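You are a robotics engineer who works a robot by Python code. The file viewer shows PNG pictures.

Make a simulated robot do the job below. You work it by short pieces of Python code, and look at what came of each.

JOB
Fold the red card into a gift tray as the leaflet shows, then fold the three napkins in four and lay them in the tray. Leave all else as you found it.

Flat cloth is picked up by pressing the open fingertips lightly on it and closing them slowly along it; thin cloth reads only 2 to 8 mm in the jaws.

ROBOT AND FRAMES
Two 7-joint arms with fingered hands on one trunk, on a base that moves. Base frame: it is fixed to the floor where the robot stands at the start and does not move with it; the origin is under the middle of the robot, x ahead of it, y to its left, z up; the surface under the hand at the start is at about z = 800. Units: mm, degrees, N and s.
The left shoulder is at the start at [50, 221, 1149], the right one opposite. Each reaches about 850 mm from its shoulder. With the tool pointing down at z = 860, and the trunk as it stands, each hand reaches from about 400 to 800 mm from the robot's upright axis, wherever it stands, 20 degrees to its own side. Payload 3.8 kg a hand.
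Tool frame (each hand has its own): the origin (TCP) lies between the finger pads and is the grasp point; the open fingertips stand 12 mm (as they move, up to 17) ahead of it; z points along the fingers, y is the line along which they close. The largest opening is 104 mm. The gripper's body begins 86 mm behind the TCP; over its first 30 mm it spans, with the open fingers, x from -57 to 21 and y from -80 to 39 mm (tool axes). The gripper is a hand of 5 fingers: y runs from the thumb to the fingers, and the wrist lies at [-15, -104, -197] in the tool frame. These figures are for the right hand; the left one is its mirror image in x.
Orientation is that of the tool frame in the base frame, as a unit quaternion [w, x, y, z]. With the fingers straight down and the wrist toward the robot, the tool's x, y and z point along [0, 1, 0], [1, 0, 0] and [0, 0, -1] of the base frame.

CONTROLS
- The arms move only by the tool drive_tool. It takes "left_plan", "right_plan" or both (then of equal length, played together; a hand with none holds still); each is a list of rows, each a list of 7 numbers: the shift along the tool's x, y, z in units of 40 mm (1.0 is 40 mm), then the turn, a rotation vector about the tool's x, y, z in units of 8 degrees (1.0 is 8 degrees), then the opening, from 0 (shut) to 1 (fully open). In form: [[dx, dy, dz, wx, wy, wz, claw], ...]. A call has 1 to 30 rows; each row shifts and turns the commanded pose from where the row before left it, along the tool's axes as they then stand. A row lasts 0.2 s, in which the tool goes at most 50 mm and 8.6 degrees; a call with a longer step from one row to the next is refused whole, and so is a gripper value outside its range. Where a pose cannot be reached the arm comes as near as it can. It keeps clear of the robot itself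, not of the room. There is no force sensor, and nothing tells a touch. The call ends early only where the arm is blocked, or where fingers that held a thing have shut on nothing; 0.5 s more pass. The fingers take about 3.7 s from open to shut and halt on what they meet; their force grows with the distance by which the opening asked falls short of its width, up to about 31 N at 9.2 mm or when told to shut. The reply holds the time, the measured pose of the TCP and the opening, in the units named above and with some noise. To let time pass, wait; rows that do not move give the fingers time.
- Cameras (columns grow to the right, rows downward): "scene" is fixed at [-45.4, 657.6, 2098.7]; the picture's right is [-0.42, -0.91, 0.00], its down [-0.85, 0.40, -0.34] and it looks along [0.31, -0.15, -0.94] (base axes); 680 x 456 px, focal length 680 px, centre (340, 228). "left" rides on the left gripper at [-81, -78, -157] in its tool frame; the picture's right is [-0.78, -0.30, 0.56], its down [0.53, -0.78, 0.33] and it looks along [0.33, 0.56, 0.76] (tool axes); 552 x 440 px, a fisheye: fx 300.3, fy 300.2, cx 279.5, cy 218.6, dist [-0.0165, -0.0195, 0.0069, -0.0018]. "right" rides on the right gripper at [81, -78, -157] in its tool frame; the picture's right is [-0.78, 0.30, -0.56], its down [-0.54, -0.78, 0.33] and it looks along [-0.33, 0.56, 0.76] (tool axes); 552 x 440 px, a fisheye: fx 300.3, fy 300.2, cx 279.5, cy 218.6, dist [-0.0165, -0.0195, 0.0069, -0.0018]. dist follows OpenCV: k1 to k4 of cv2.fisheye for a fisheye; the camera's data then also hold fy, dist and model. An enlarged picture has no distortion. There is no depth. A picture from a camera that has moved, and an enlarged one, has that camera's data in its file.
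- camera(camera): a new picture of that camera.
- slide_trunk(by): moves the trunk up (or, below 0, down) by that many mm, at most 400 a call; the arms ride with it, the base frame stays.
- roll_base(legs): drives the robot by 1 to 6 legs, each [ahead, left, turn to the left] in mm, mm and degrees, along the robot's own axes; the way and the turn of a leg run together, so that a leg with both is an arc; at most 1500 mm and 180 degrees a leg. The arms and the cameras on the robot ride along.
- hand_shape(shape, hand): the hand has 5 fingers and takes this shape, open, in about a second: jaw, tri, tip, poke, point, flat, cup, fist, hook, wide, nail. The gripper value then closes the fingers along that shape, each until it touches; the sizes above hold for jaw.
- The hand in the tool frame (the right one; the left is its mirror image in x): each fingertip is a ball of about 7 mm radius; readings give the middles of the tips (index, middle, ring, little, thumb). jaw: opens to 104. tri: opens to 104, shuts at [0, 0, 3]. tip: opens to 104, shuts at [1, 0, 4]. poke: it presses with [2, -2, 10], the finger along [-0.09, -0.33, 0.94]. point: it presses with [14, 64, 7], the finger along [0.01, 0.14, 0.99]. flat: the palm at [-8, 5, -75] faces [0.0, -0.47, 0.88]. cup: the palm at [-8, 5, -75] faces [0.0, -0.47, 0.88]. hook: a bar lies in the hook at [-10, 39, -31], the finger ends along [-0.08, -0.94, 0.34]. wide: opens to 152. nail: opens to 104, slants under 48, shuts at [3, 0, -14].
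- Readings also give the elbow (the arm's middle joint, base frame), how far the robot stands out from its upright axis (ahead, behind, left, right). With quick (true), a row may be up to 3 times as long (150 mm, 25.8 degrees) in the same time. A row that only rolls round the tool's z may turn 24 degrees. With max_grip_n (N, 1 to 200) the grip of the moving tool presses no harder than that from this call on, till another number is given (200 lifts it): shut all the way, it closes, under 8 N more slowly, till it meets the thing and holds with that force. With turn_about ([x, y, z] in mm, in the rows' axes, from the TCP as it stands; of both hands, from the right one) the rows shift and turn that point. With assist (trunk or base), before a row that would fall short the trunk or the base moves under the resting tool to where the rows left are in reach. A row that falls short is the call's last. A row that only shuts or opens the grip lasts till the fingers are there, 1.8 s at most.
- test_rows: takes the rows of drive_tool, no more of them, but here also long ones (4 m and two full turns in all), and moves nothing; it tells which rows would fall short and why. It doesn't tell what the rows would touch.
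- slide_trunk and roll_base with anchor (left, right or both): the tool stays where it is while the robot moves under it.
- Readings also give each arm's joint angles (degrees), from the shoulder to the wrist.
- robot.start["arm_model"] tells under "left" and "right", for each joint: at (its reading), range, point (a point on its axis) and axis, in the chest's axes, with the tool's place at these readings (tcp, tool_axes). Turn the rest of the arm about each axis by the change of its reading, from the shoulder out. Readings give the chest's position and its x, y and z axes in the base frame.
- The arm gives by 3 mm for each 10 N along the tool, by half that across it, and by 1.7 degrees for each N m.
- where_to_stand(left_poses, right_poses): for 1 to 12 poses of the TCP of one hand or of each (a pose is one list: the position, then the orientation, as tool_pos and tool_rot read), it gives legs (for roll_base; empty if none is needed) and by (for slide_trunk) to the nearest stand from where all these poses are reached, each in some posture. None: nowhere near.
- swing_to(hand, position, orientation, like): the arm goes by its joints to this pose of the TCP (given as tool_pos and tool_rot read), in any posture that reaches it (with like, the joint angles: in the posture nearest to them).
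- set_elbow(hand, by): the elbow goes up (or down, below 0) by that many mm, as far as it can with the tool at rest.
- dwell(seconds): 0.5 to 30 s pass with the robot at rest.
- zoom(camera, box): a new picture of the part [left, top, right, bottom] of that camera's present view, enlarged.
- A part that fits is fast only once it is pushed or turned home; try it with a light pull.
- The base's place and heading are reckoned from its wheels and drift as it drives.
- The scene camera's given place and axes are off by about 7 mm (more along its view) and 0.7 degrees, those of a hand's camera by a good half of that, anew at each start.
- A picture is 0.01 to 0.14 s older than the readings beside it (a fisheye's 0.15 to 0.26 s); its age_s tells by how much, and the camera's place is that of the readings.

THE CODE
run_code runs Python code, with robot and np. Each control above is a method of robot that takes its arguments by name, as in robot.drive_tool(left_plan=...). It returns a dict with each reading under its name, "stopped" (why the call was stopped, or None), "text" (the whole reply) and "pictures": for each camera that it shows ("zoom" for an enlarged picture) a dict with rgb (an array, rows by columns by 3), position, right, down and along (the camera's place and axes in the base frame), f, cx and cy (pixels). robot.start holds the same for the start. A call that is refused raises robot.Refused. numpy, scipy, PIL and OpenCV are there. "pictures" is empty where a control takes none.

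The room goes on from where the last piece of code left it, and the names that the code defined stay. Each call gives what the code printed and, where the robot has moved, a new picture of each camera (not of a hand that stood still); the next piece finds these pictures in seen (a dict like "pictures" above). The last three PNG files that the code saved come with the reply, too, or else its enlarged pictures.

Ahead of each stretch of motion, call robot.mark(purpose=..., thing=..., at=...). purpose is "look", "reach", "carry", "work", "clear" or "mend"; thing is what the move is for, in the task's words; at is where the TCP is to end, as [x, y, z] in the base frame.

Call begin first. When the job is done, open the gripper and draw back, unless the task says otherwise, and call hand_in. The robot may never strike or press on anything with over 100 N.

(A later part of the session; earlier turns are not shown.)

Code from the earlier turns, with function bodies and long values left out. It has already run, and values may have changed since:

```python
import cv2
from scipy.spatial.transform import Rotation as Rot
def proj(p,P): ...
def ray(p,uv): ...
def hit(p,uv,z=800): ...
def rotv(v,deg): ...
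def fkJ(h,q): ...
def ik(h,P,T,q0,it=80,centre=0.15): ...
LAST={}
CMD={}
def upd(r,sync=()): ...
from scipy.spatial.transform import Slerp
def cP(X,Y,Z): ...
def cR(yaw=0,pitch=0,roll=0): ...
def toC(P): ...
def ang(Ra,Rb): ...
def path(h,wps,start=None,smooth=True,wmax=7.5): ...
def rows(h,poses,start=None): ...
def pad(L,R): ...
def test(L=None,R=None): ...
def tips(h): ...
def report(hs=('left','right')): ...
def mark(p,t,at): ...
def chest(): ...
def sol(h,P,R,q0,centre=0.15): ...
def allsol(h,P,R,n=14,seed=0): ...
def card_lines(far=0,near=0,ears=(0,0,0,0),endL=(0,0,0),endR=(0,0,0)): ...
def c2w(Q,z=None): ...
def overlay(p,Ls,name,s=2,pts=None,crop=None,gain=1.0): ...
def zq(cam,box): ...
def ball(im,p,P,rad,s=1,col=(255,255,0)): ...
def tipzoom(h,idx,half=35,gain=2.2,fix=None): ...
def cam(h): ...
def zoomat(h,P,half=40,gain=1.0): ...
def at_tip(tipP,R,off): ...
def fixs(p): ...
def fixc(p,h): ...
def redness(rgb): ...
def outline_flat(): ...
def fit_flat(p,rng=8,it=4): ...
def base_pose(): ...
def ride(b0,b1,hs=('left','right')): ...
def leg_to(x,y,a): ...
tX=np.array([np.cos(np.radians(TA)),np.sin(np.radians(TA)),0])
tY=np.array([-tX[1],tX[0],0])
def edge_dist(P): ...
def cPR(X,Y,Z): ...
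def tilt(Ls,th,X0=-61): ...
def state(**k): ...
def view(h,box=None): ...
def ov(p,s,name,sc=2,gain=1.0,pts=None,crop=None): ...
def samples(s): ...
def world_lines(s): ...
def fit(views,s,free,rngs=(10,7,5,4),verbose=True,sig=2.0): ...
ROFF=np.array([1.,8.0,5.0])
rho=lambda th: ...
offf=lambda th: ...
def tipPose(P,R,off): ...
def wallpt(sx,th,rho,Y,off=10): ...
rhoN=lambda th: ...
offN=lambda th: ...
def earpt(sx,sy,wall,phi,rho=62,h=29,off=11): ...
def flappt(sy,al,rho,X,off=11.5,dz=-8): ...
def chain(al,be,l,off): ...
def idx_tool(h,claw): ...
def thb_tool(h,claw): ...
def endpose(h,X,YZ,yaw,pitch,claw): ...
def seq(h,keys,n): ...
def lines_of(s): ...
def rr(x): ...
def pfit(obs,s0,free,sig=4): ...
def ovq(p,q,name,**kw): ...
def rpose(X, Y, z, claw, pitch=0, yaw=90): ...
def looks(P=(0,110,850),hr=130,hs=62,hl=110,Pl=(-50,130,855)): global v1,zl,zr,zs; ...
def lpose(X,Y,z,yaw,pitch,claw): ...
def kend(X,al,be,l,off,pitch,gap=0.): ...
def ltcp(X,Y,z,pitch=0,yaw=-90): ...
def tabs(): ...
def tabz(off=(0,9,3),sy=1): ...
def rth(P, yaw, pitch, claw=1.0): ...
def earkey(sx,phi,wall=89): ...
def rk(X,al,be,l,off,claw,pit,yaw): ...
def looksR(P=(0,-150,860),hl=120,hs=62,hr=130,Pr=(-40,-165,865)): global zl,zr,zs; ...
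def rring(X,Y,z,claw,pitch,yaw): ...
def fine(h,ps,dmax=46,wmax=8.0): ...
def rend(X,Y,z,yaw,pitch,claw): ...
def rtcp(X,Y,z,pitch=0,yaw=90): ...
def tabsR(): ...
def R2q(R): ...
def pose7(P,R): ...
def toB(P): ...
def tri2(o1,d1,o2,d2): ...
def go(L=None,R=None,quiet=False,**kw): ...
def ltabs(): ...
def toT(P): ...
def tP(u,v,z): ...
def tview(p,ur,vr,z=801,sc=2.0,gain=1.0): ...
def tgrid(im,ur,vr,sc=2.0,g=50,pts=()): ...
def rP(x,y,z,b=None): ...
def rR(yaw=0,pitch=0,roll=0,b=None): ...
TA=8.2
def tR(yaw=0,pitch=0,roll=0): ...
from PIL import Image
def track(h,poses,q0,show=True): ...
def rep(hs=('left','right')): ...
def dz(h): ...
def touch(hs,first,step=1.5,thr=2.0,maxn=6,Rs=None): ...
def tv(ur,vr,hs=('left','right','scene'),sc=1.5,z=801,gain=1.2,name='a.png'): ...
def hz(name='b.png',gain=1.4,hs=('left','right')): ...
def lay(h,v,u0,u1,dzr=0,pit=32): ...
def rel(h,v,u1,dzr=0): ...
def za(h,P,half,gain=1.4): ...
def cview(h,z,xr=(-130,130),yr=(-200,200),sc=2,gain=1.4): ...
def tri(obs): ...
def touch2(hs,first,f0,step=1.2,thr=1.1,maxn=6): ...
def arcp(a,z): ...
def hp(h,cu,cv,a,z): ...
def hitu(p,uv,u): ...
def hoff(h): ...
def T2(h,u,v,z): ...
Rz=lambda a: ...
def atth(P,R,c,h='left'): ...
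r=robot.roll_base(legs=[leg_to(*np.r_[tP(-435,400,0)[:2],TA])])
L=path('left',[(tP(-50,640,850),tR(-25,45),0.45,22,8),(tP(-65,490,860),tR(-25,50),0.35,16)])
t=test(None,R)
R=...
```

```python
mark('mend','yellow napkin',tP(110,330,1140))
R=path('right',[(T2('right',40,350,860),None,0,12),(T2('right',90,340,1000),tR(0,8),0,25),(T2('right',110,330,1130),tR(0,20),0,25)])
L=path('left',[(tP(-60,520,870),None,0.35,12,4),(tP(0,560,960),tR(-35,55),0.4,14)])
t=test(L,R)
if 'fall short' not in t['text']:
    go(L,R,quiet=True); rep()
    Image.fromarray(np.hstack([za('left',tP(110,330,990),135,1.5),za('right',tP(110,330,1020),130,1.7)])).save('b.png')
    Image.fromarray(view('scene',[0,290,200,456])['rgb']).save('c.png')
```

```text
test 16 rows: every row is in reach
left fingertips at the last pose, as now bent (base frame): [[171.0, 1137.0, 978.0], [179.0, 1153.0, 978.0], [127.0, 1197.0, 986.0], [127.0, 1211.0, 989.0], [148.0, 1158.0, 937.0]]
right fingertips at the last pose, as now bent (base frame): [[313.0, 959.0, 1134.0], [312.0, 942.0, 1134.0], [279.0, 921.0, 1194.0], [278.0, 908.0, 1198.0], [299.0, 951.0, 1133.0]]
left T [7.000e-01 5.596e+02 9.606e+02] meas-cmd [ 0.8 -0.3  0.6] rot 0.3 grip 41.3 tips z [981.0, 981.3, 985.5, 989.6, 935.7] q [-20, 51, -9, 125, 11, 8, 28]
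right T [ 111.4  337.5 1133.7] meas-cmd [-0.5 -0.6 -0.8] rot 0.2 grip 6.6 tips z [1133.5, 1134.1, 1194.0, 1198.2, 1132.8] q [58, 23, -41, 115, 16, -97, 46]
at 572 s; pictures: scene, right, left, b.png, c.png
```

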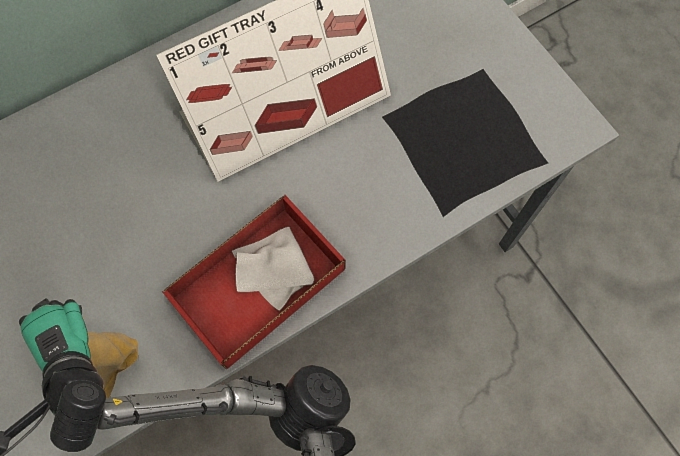

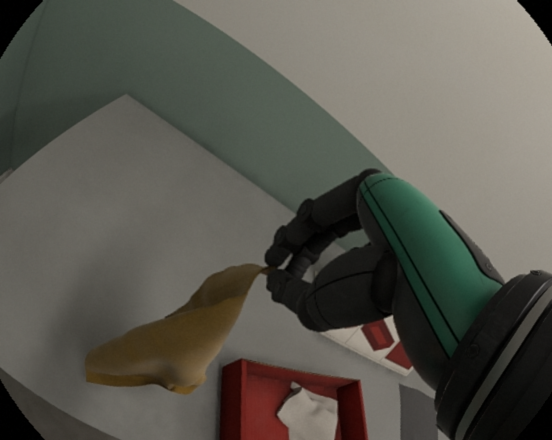

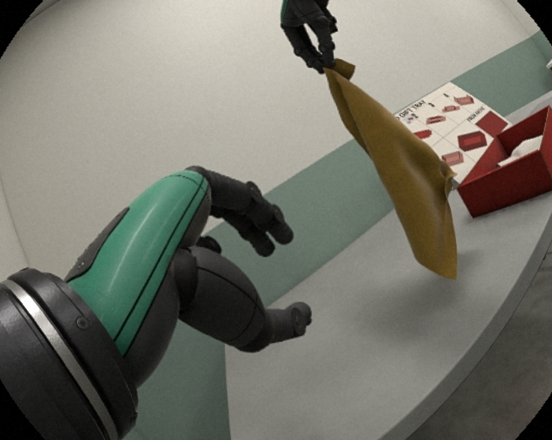

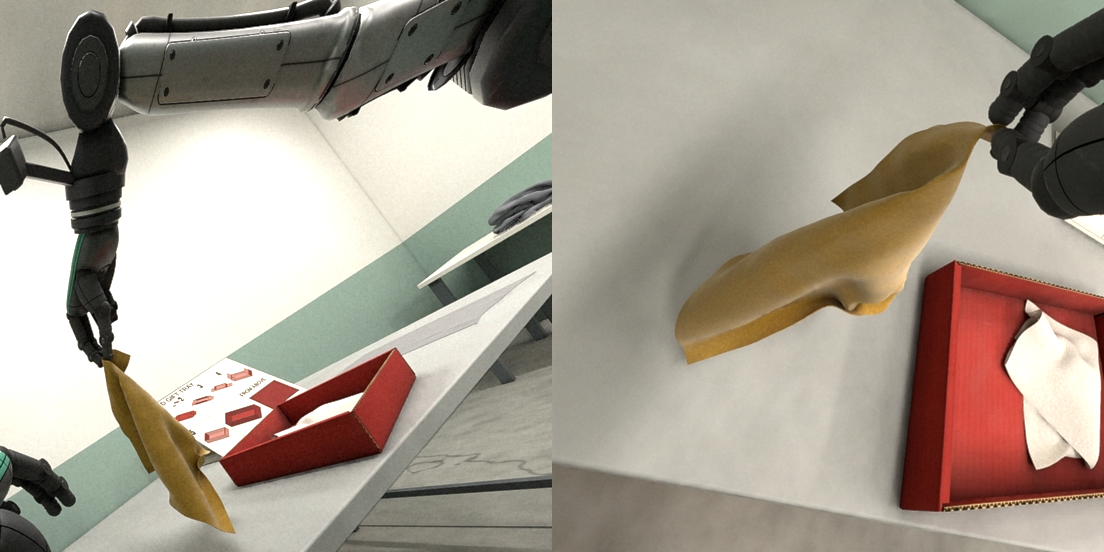

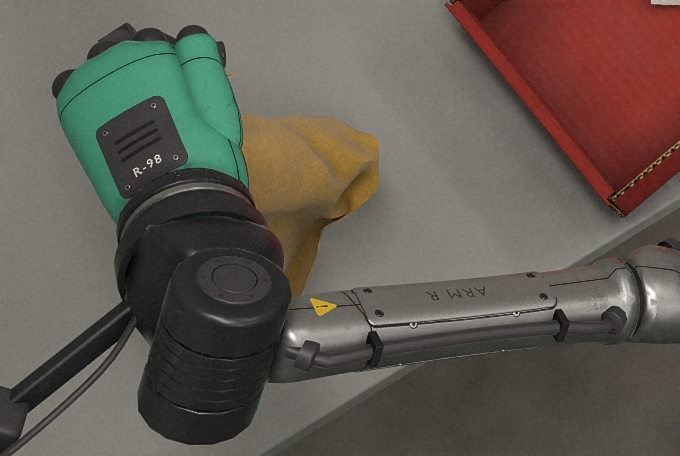

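```python
zl=view('left',[285,55,515,285]); zr=view('right',[70,230,270,430])
Image.fromarray(np.hstack([np.clip(zl['rgb']*1.5,0,255).astype(np.uint8),np.clip(view('left',[400,140,480,220])['rgb']*1.5,0,255).astype(np.uint8),np.clip(zr['rgb']*1.8,0,255).astype(np.uint8)])).save('b.png')
```

```text
at 574 s; pictures: b.png
```

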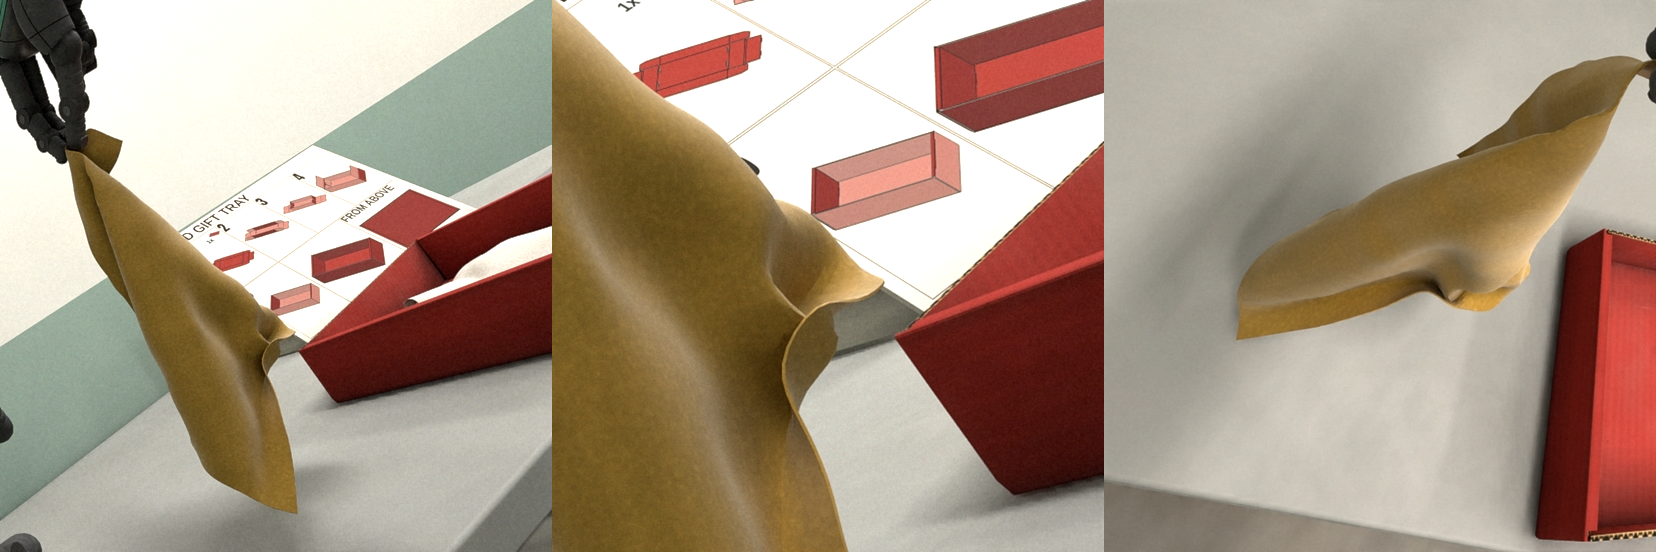

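```python
for n,a,b in [('bottom',(297,513),(135,339)),('knot tip',(295,333),(427,270)),('pierce',(271,342),(348,300))]:
    X,e=tri([(zl,a),(zr,b)]); print(n,toT(X),e)
im=np.clip(zl['rgb']*1.5,0,255).astype(np.uint8).copy()
for z in range(860,1010,20):
    X=hit(zr,(354,155),z); q=proj(zl,np.array([X]))[0]; print(z,toT(X),q.round()); cv2.circle(im,(int(q[0]),int(q[1])),3,(0,255,255),1)
zs=view('scene',[60,310,170,400]); im2=zs['rgb'].copy()
for z in range(860,1010,20):
    q=proj(zs,np.array([hit(zr,(354,155),z)]))[0]; cv2.circle(im2,(int(q[0]),int(q[1])),3,(0,255,255),1)
Image.fromarray(im).save('b.png'); Image.fromarray(im2).save('c.png')
Image.fromarray(np.clip(view('right',[150,355,220,425])['rgb']*2,0,255).astype(np.uint8)).save('a.png')
```

```text
bottom [ 53.2 404.2 832.1] [0.4, 0.4]
knot tip [109.7 270.9 904.5] [4.1, 4.1]
pierce [ 78.7 321.  918.1] [0.2, 0.2]
860 [186.5 342.9 860. ] [200. 438.]
880 [176.1 346.5 880. ] [192. 421.]
900 [165.7 350.2 900. ] [184. 404.]
920 [155.3 353.9 920. ] [175. 385.]
940 [144.9 357.6 940. ] [166. 365.]
960 [134.5 361.3 960. ] [156. 344.]
980 [124.1 365.  980. ] [146. 322.]
1000 [ 113.7  368.6 1000. ] [135. 299.]
at 576 s; pictures: b.png, c.png, a.png
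```

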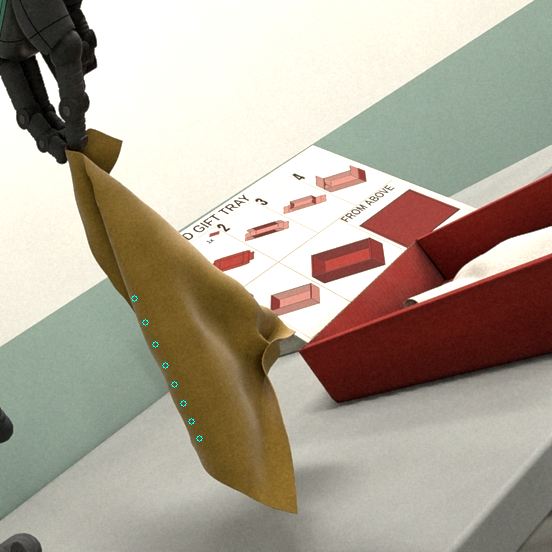

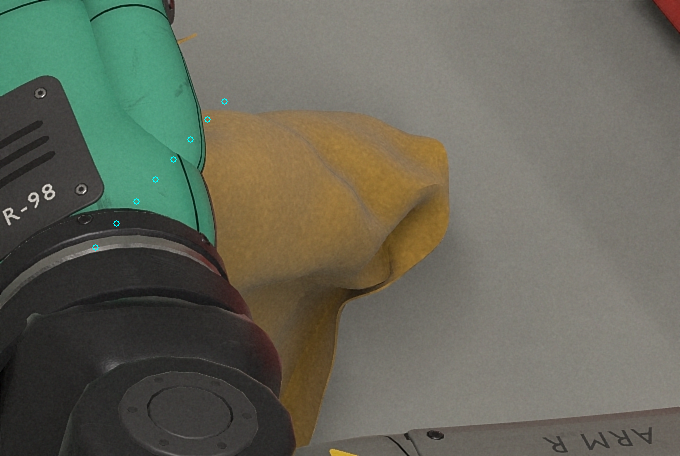

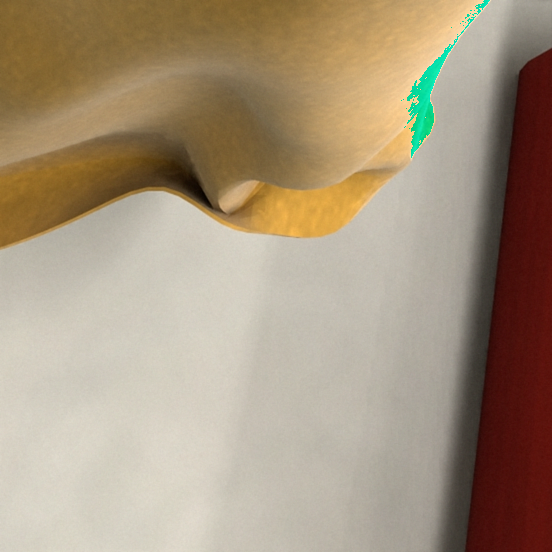

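```python
mark('mend','yellow napkin',tP(110,330,1140))
R=path('right',[(T2('right',100,340,1135),tR(95,12),0,10)])
t=test(None,R)
if 'fall short' not in t['text']:
    go(None,R,quiet=True); robot.dwell(seconds=1.0); rep(('right',))
    zl=view('left',[285,55,515,285]); zr=view('right',[150,200,390,440])
    G=lambda p,g: np.clip(p['rgb'].astype(float)*g,0,255).astype(np.uint8)
    Image.fromarray(np.hstack([G(zl,1.5),G(zr,1.7)])).save('b.png')
    zs=view('scene',[40,300,190,420]); Image.fromarray(zs['rgb']).save('c.png')
```

```text
test 13 rows: every row is in reach
right fingertips at the last pose, as now bent (base frame): [[280.0, 967.0, 1137.0], [297.0, 969.0, 1138.0], [319.0, 946.0, 1202.0], [331.0, 946.0, 1206.0], [289.0, 954.0, 1138.0]]
right T [ 102.   348.  1138.6] meas-cmd [-0.   0.  -0.9] rot 0.3 grip 6.6 tips z [1136.8, 1137.7, 1202.0, 1206.5, 1137.4] q [72, 19, -32, 69, 92, -98, -52]
at 580 s; pictures: scene, right, b.png, c.png
```

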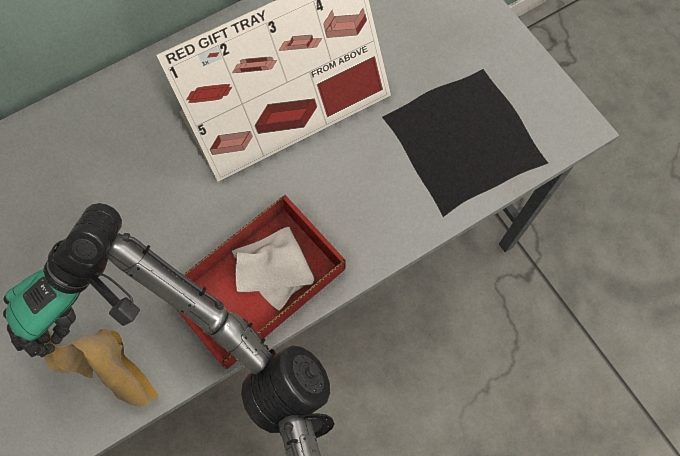

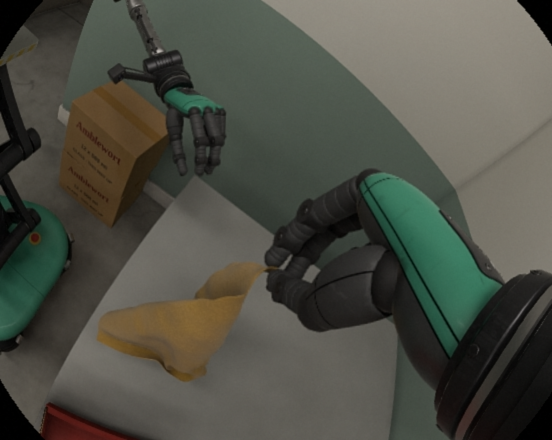

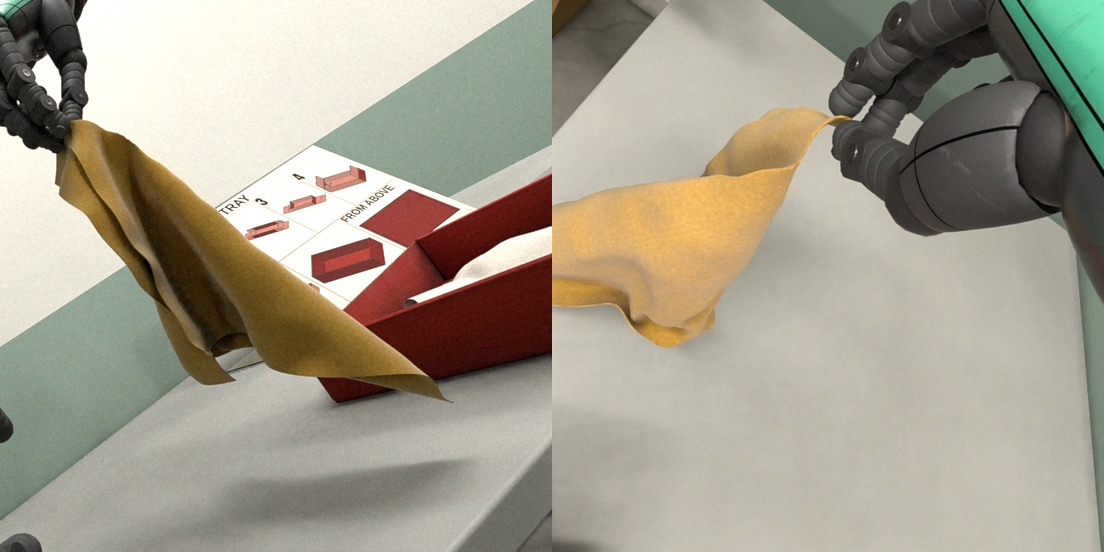

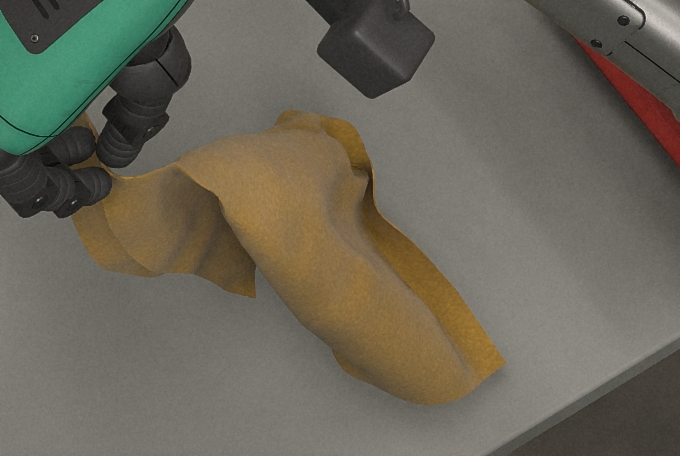

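```python
X,e=tri([(zl,(233,380)),(zs,(255,297))]); print('corner',toT(X),e)
X2,e=tri([(zl,(56,183)),(zs,(78,235))]); print('held corner',toT(X2),e)
X3,e=tri([(zl,(453,402)),(zs,(505,362))]); print('bottom',toT(X3),e)
zl2=view('left',[335,165,425,255]); zs2=view('scene',[55,345,115,395])
Image.fromarray(G(zl2,1.9)).save('b.png'); Image.fromarray(G(zs2,1.3)).save('c.png')
print(toT(zl['position']))
```

```text
corner [ 87.3 363.9 913.3] [3.8, 3.8]
held corner [  94.1  376.  1099.7] [5.6, 5.6]
bottom [ 20.9 295.7 837.4] [1.5, 1.5]
[-188.7  591.9  988.8]
at 582 s; pictures: b.png, c.png
```

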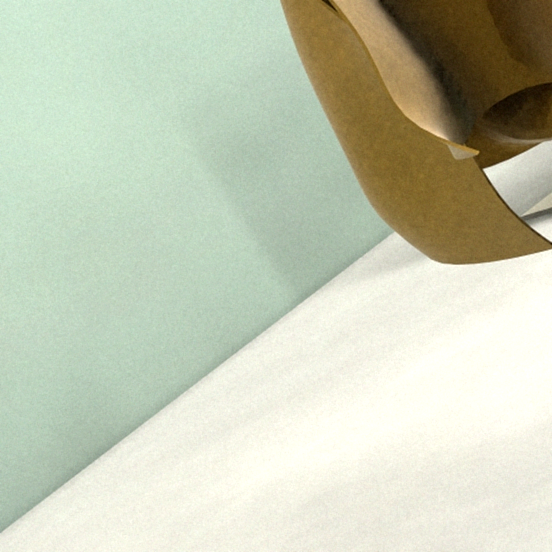

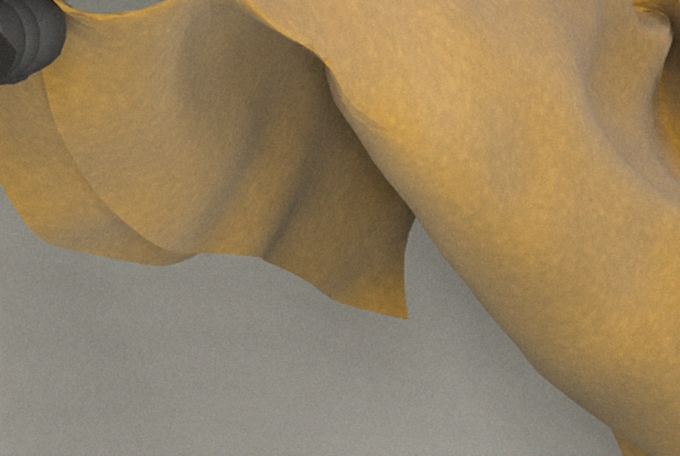

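```python
for a in [(477,153),(457,158)]:
    X,e=tri([(zl2,a),(zs2,(407,318))]); print('corner',toT(X),e)
# epipolar lines of scene edge points in the left crop
zl3=view('left',[310,70,470,230]); im=G(zl3,1.8).copy()
for k,uv in enumerate([(407,318),(332,297),(262,257),(165,265),(45,243),(413,218)]):
    for z in range(880,1120,8):
        q=proj(zl3,np.array([hit(zs2,uv,z)]))[0]; cv2.circle(im,(int(q[0]),int(q[1])),1,[(255,0,0),(0,255,0),(0,255,255),(255,0,255),(255,255,255),(0,0,255)][k],-1)
Image.fromarray(cv2.resize(im,None,fx=1.6,fy=1.6)).save('b.png')
```

```text
corner [ 81.6 363.7 935.7] [0.8, 0.8]
corner [ 82.9 365.1 936.2] [2.7, 2.7]
at 582 s; pictures: b.png
```

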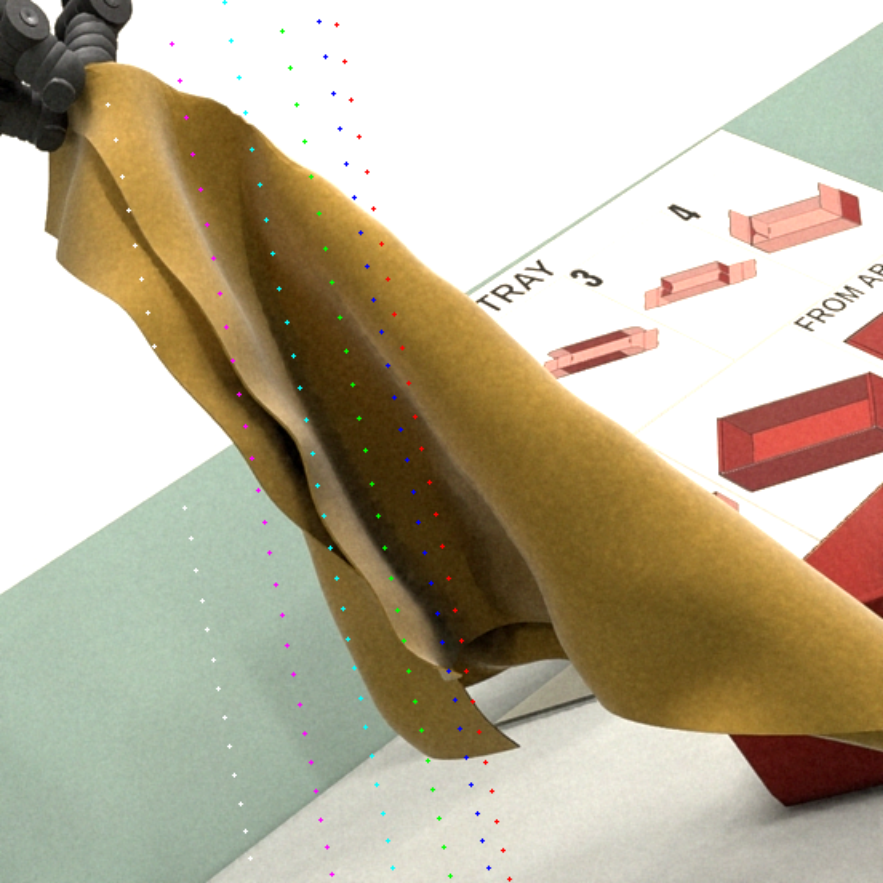

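```python
for a,b in [((400/1.6,635/1.6),(332,297)),((325/1.6,535/1.6),(262,257)),((240/1.6,395/1.6),(165,265)),((470/1.6,665/1.6),(413,218))]:
    X,e=tri([(zl3,a),(zs2,b)]); print(toT(X),e)
def tvec(a): a=np.array(a,float); return a[0]*tX+a[1]*tY+np.array([0,0,a[2]])
def frame(y,z):
    z=tvec(z); z/=np.linalg.norm(z); y=tvec(y); y-=z*(y@z); y/=np.linalg.norm(y); return np.c_[np.cross(y,z),y,z]
Rc=frame([0.707,0.707,0],[0.683,-0.683,-0.259])
Pc=tP(95,353,953)
mark('reach','yellow napkin',Pc)
L=path('left',[(Pc-Rc[:,2]*70,Rc,0.42,18)])
t=test(L+path('left',[(Pc,None,None,15)],start=L[-1]))
if 'fall short' not in t['text']:
    go(L,quiet=True); rep(('left',))
    zl=view('left',[200,140,420,360]); zs=view('scene',[20,320,140,420])
    Image.fromarray(np.hstack([G(zl,1.7),G(view('right',[120,180,300,360]),1.7)])).save('b.png'); Image.fromarray(G(zs,1.2)).save('c.png')
```

```text
[ 86.4 369.  953.7] [0.3, 0.3]
[ 88.9 368.5 987.6] [0.4, 0.4]
[  81.8  371.6 1031.6] [0.1, 0.1]
[ 95.  352.3 935.6] [2.8, 2.8]
test 17 rows: every row is in reach
left fingertips at the last pose, as now bent (base frame): [[305.0, 980.0, 960.0], [301.0, 983.0, 944.0], [231.0, 992.0, 943.0], [222.0, 997.0, 933.0], [269.0, 937.0, 952.0]]
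left T [ 47.8 399.3 971.4] meas-cmd [ 0.9 -1.4  0.3] rot 0.4 grip 43.8 tips z [979.3, 963.0, 961.6, 952.0, 970.6] q [-5, 6, -33, 119, -42, -40, 121]
at 586 s; pictures: scene, left, b.png, c.png
```

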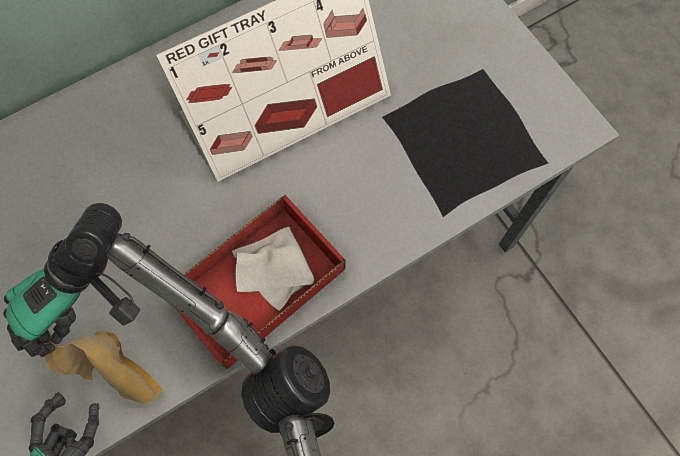

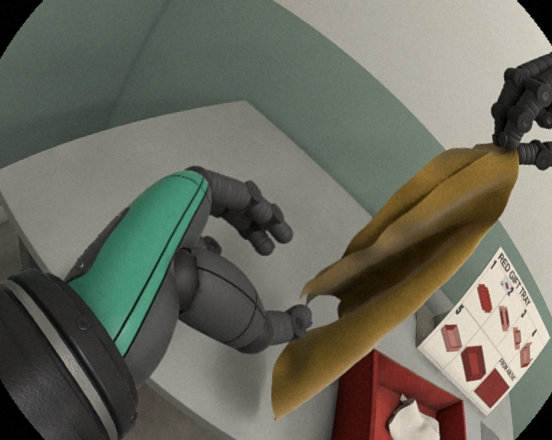

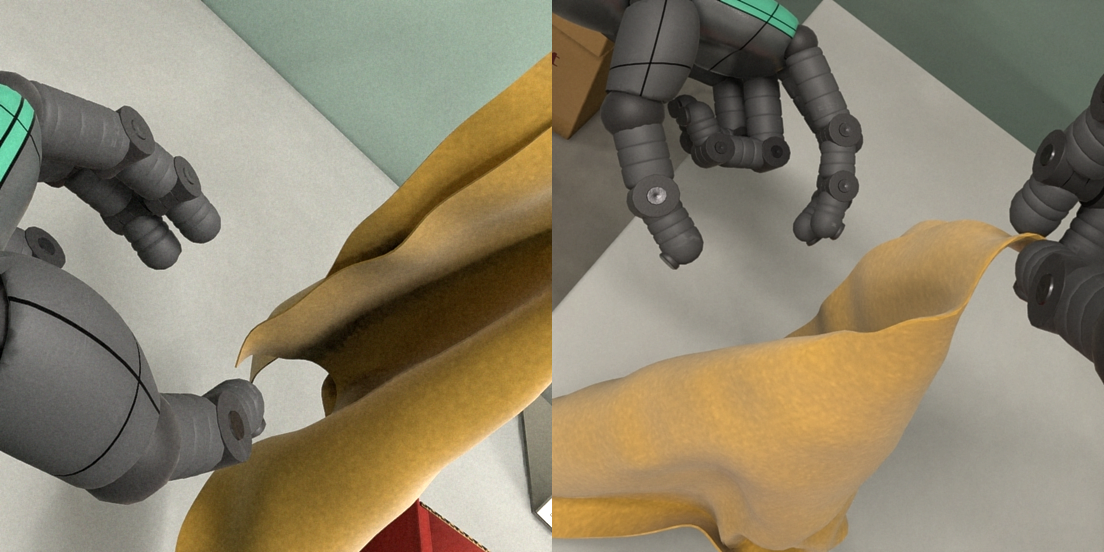

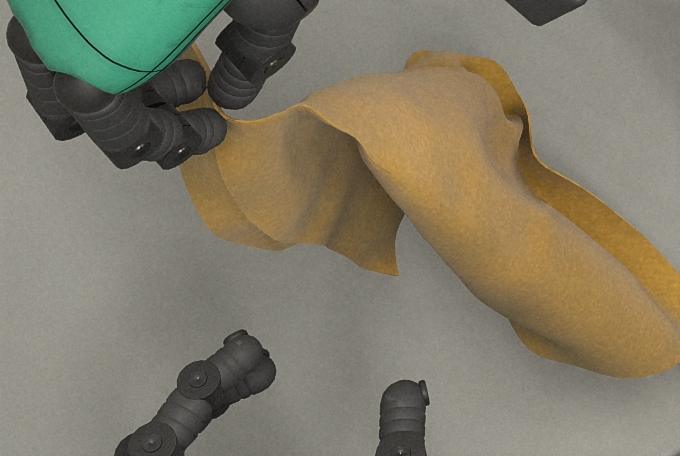

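```python
X,e=tri([(zl,(237,366)),(zs,(398,274))]); print(toT(X),e)
Pc=X+tvec([16,-8,17])
L=path('left',[(Pc,None,0.38,14)])
go(L,quiet=True)
a=G(view('left',[200,180,400,380]),1.7)
L=path('left',[(Pc,None,0,14,8),(Pc,None,0,14,2)],smooth=False)
go(L,quiet=True,max_grip_n=15); rep(('left',))
Image.fromarray(np.hstack([a,G(view('left',[200,180,400,380]),1.7),G(view('right',[120,180,300,360]),1.7)])).save('b.png'); Image.fromarray(G(view('scene',[20,320,140,420]),1.2)).save('c.png')
```

```text
[ 81.5 364.  935.2] [1.4, 1.4]
left T [ 97.9 355.4 952.1] meas-cmd [ 0.5 -0.6 -0.1] rot 0.4 grip 7.3 tips z [958.8, 942.9, 944.5, 934.8, 952.4] q [15, 10, -46, 104, -44, -48, 140]
at 593 s; pictures: scene, left, b.png, c.png
```

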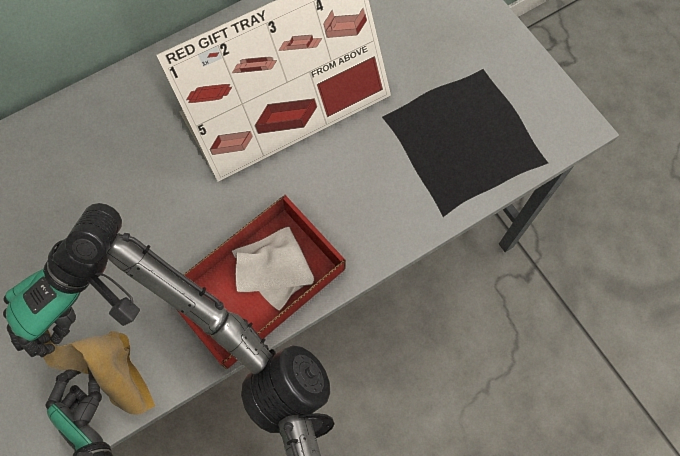

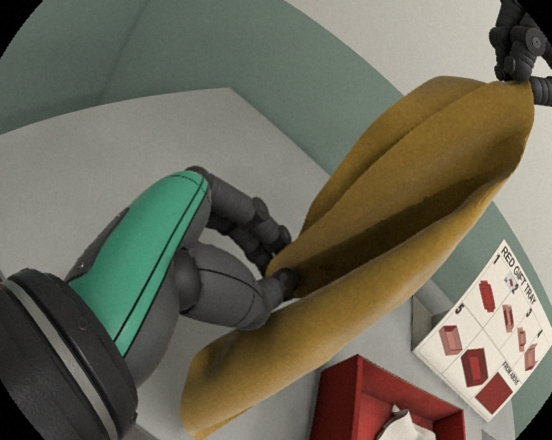

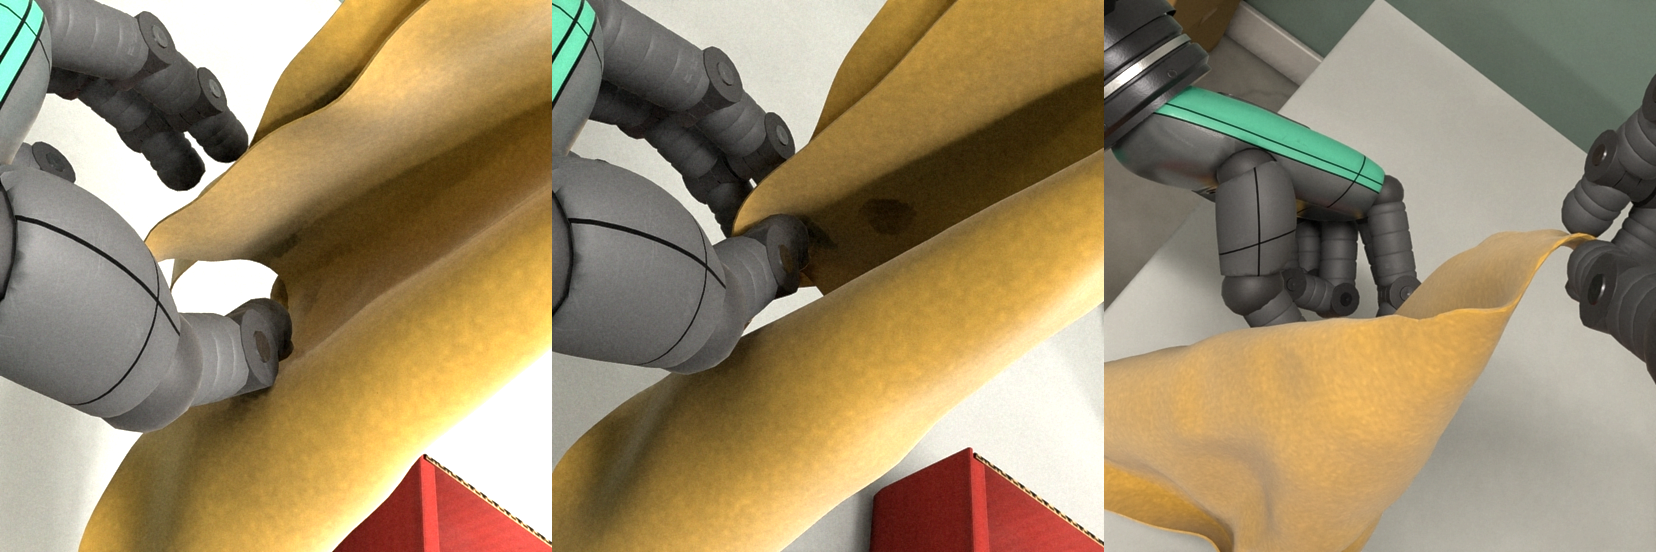

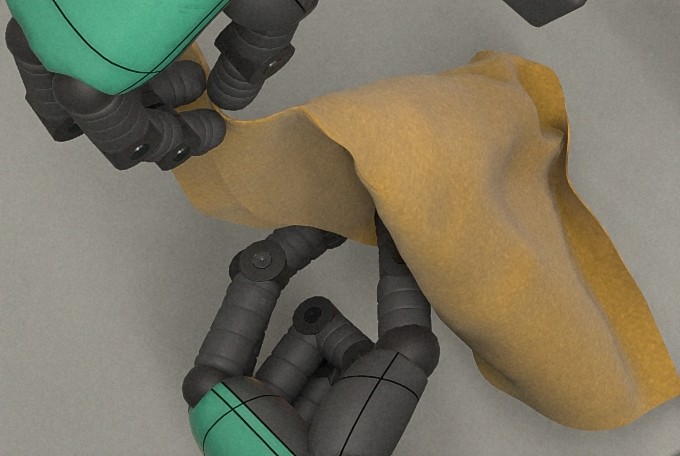

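```python
def Vr(h,a,yaw=0,pitch=0): return tR(yaw,pitch)@rotv([0,1,0],-a if h=='left' else a)
mark('mend','yellow napkin',tP(130,500,1085))
Rl=Vr('left',30,0,20); Rr=Vr('right',20,10,20)
Rh=Slerp([0,1],Rot.from_matrix(np.array([CMD['left'][1],Rl])))(0.5).as_matrix()
L=path('left',[(tP(112,440,990),Rh,0,14,7),(tP(130,500,1085),Rl,0,14,8)])
R=path('right',[(T2('right',115,330,1112),Vr('right',10,52,16),0,14,7),(T2('right',130,326,1085),Rr,0,14,8)])
print([round(float(np.linalg.norm(a[0]-(b[0]-ROFF)))) for a,b in zip(L,R)])
t=test(L,R)
if 'fall short' not in t['text']:
    go(L,R,quiet=True); rep()
    Image.fromarray(np.hstack([G(view('left',[200,100,540,440]),1.5),G(view('right',[10,100,350,440]),1.7)])).save('b.png'); Image.fromarray(G(view('scene',[0,300,200,456]),1.2)).save('c.png')
```

```text
[178, 174, 171, 169, 167, 165, 164, 163, 162, 162, 162, 163, 165, 167, 170]
test 16 rows: every row is in reach
left fingertips at the last pose, as now bent (base frame): [[306.0, 1105.0, 1089.0], [305.0, 1120.0, 1081.0], [270.0, 1164.0, 1124.0], [268.0, 1176.0, 1122.0], [294.0, 1111.0, 1082.0]]
right fingertips at the last pose, as now bent (base frame): [[329.0, 960.0, 1092.0], [333.0, 944.0, 1086.0], [315.0, 898.0, 1138.0], [318.0, 885.0, 1137.0], [318.0, 949.0, 1087.0]]
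left T [ 131.5  500.  1084.9] meas-cmd [ 1.4  0.2 -0.1] rot 0.3 grip 7.3 tips z [1089.2, 1081.5, 1123.7, 1122.2, 1083.7] q [61, 54, -55, 114, 44, -47, 66]
right T [ 132.   334.  1088.5] meas-cmd [-0. -0. -1.] rot 0.3 grip 6.3 tips z [1091.2, 1086.1, 1136.8, 1136.8, 1087.4] q [44, 31, -29, 112, 39, -68, 37]
at 597 s; pictures: scene, right, left, b.png, c.png
```

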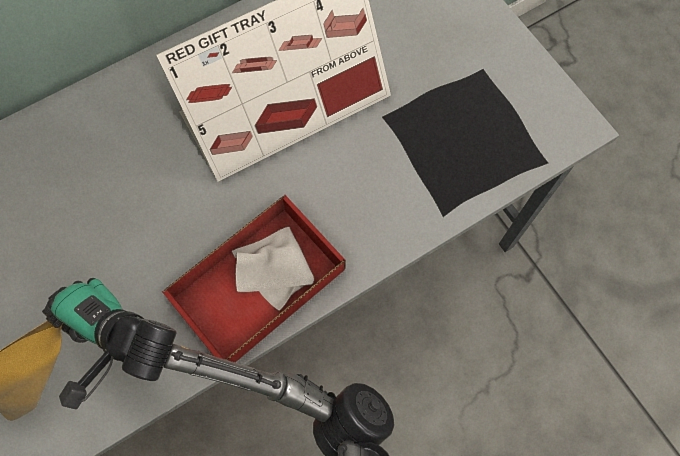

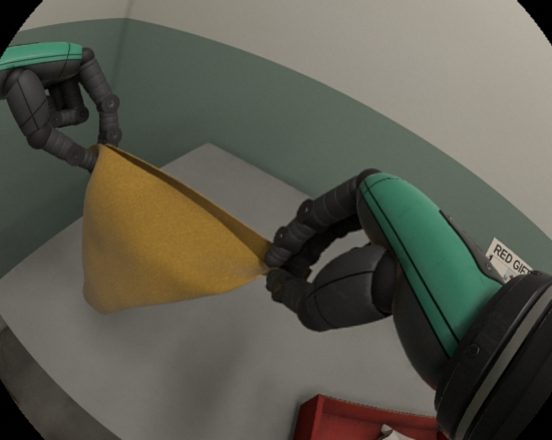

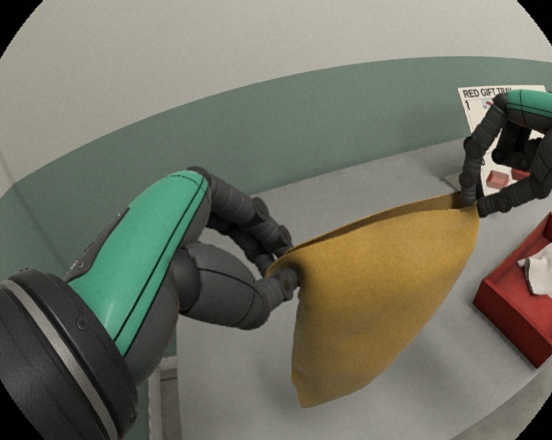

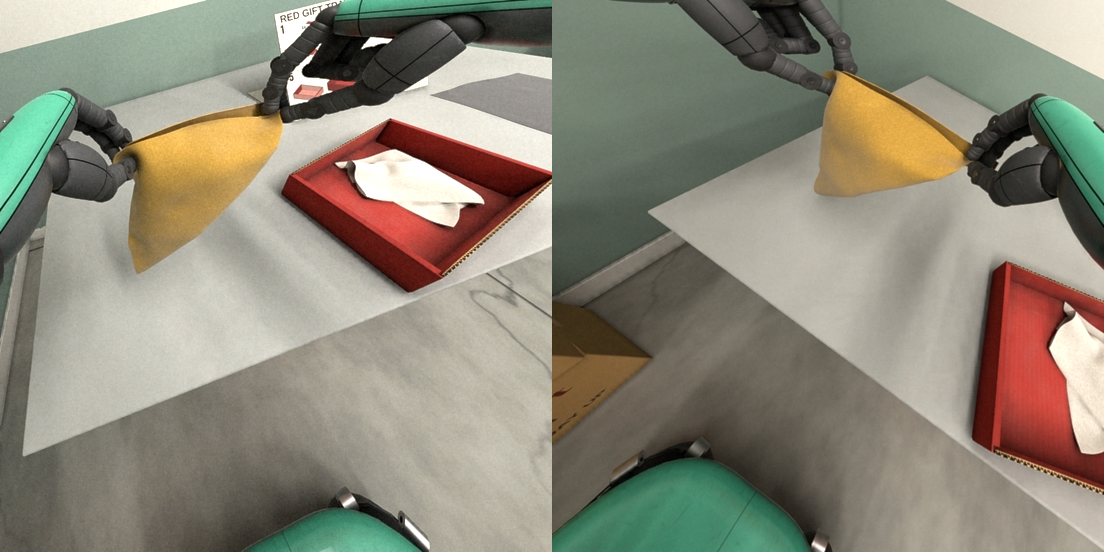

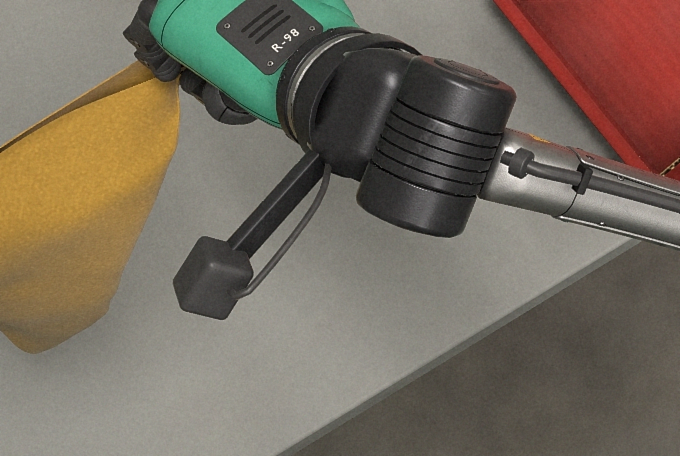

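```python
mark('mend','yellow napkin',tP(0,500,930))
L=path('left',[(tP(125,480,1060),None,0.05,14,2),(tP(120,485,1055),None,0.22,14,3),(tP(90,530,1030),None,0.35,20,3),(tP(10,530,930),frame([0.707,0.707,0.3],[0.683,-0.683,-0.3]),0.4,22)])
R=path('right',[(T2('right',125,330,1130),Vr('right',10,10,20),0,14,5),(T2('right',120,330,1175),Vr('right',0,15,22),0,14,6)])
t=test(L,R)
if 'fall short' not in t['text']:
    go(L,R,quiet=True); robot.dwell(seconds=1.0); rep()
    zl=view('left',[250,60,552,362]); zr=view('right',[70,220,290,440]); zs=view('scene',[10,290,190,420])
    Image.fromarray(np.hstack([G(zl,1.6),G(zr,1.7)])).save('b.png'); Image.fromarray(G(zs,1.2)).save('c.png')
```

```text
test 16 rows: every row is in reach
left fingertips at the last pose, as now bent (base frame): [[182.0, 1127.0, 939.0], [179.0, 1132.0, 923.0], [119.0, 1169.0, 924.0], [114.0, 1175.0, 915.0], [171.0, 1122.0, 929.0]]
right fingertips at the last pose, as now bent (base frame): [[319.0, 963.0, 1179.0], [323.0, 946.0, 1179.0], [295.0, 917.0, 1238.0], [297.0, 904.0, 1241.0], [308.0, 952.0, 1177.0]]
left T [ 10.2 530.1 930.2] meas-cmd [0.2 0.1 0.2] rot 0.3 grip 40.6 tips z [944.1, 928.1, 921.8, 912.4, 922.1] q [-17, 35, -23, 123, -61, -26, 151]
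right T [ 121.6  337.4 1178.4] meas-cmd [-0.3 -0.6 -1.1] rot 0.3 grip 6.3 tips z [1178.7, 1178.8, 1237.5, 1241.5, 1176.3] q [62, 27, -36, 113, 32, -87, 34]
at 602 s; pictures: scene, right, left, b.png, c.png
```

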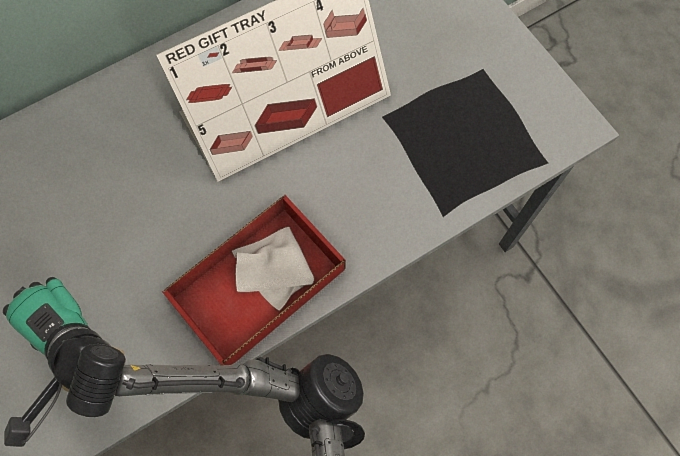

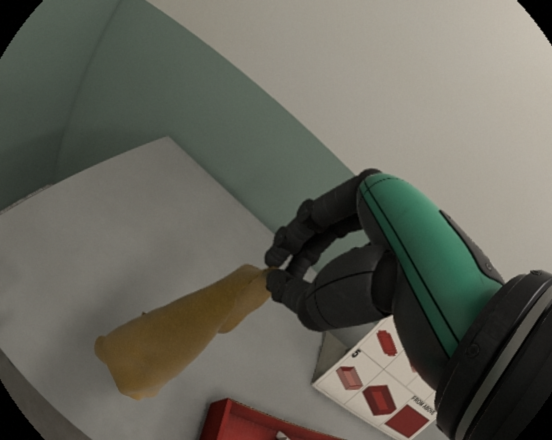

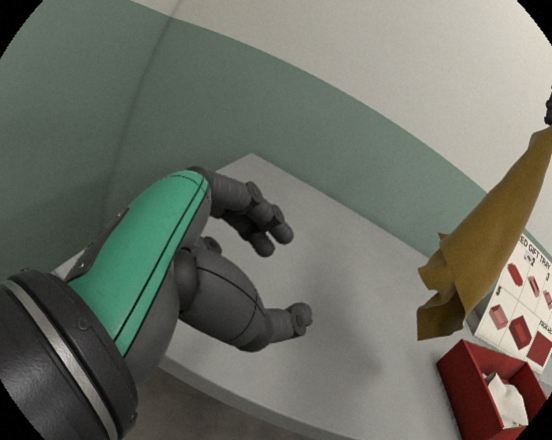

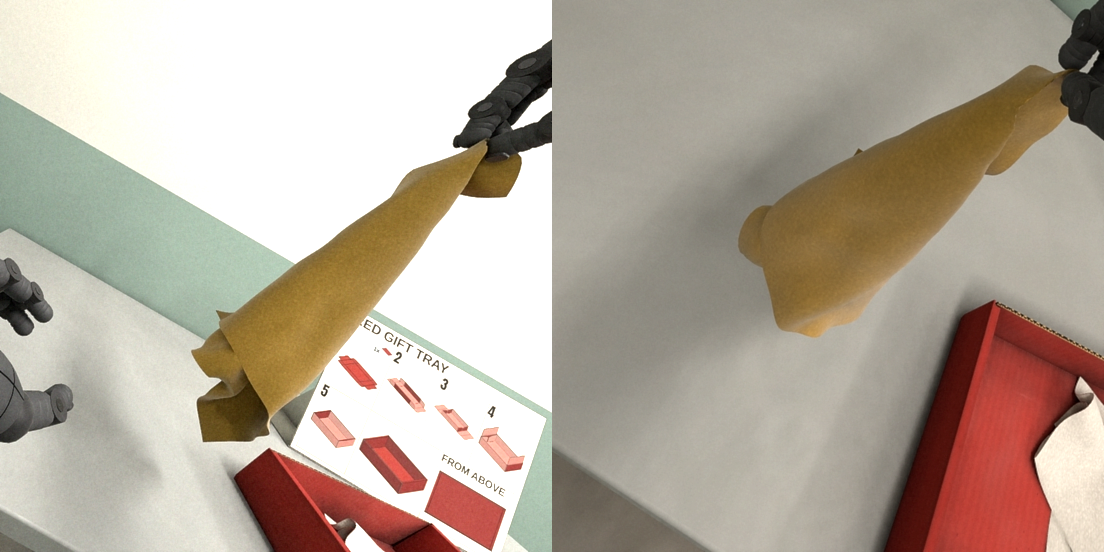

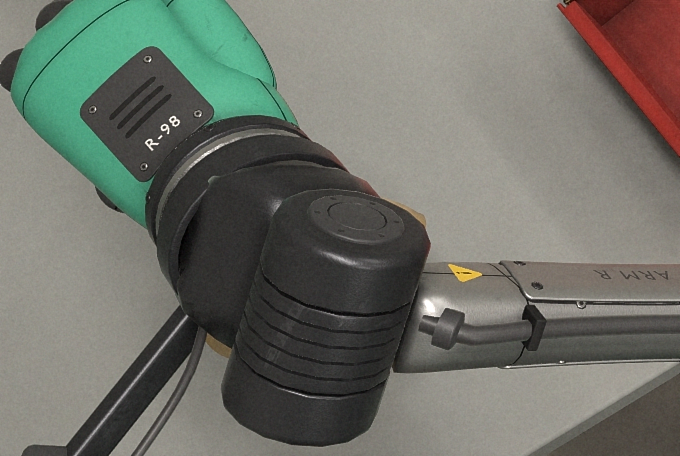

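```python
zl2=view('left',[385,230,505,350]); zr2=view('right',[80,300,190,410])
Image.fromarray(np.hstack([G(zl2,1.9),G(zr2,1.8)])).save('b.png')
pin=CMD['right'][0]-ROFF
for nm,uv in [('A',(203,442)),('B',(198,399)),('C',(268,437)),('D',(193,352)),('E',(218,312))]:
    d=np.array(ray(zl,uv),float).reshape(-1)[-3:]; d/=np.linalg.norm(d); o=zl['position']
    print(nm,[(np.round(toT(o+d*k)).tolist(),round(float(np.linalg.norm(o+d*k-pin)))) for k in (300,340,380,420)])
for a,b in [((218,312),(308,150)),((193,352),(190,245))]:
    X,e=tri([(zl,a),(zr,b)]); print(toT(X),e)
```

```text
A [([52.0, 377.0, 906.0], 280), ([80.0, 353.0, 890.0], 288), ([107.0, 329.0, 873.0], 302), ([134.0, 305.0, 856.0], 319)]
B [([74.0, 390.0, 927.0], 259), ([104.0, 368.0, 913.0], 264), ([134.0, 346.0, 899.0], 276), ([164.0, 323.0, 885.0], 293)]
C [([46.0, 351.0, 941.0], 245), ([73.0, 324.0, 929.0], 250), ([99.0, 296.0, 917.0], 260), ([126.0, 269.0, 905.0], 276)]
D [([96.0, 408.0, 954.0], 235), ([129.0, 388.0, 943.0], 239), ([162.0, 368.0, 933.0], 248), ([195.0, 348.0, 922.0], 264)]
E [([106.0, 410.0, 992.0], 199), ([140.0, 390.0, 987.0], 198), ([175.0, 370.0, 982.0], 205), ([209.0, 351.0, 976.0], 218)]
[143.  386.7 985.8] [1.6, 1.6]
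[ 80.6 405.8 954.5] [9.9, 9.9]
at 604 s; pictures: b.png
```

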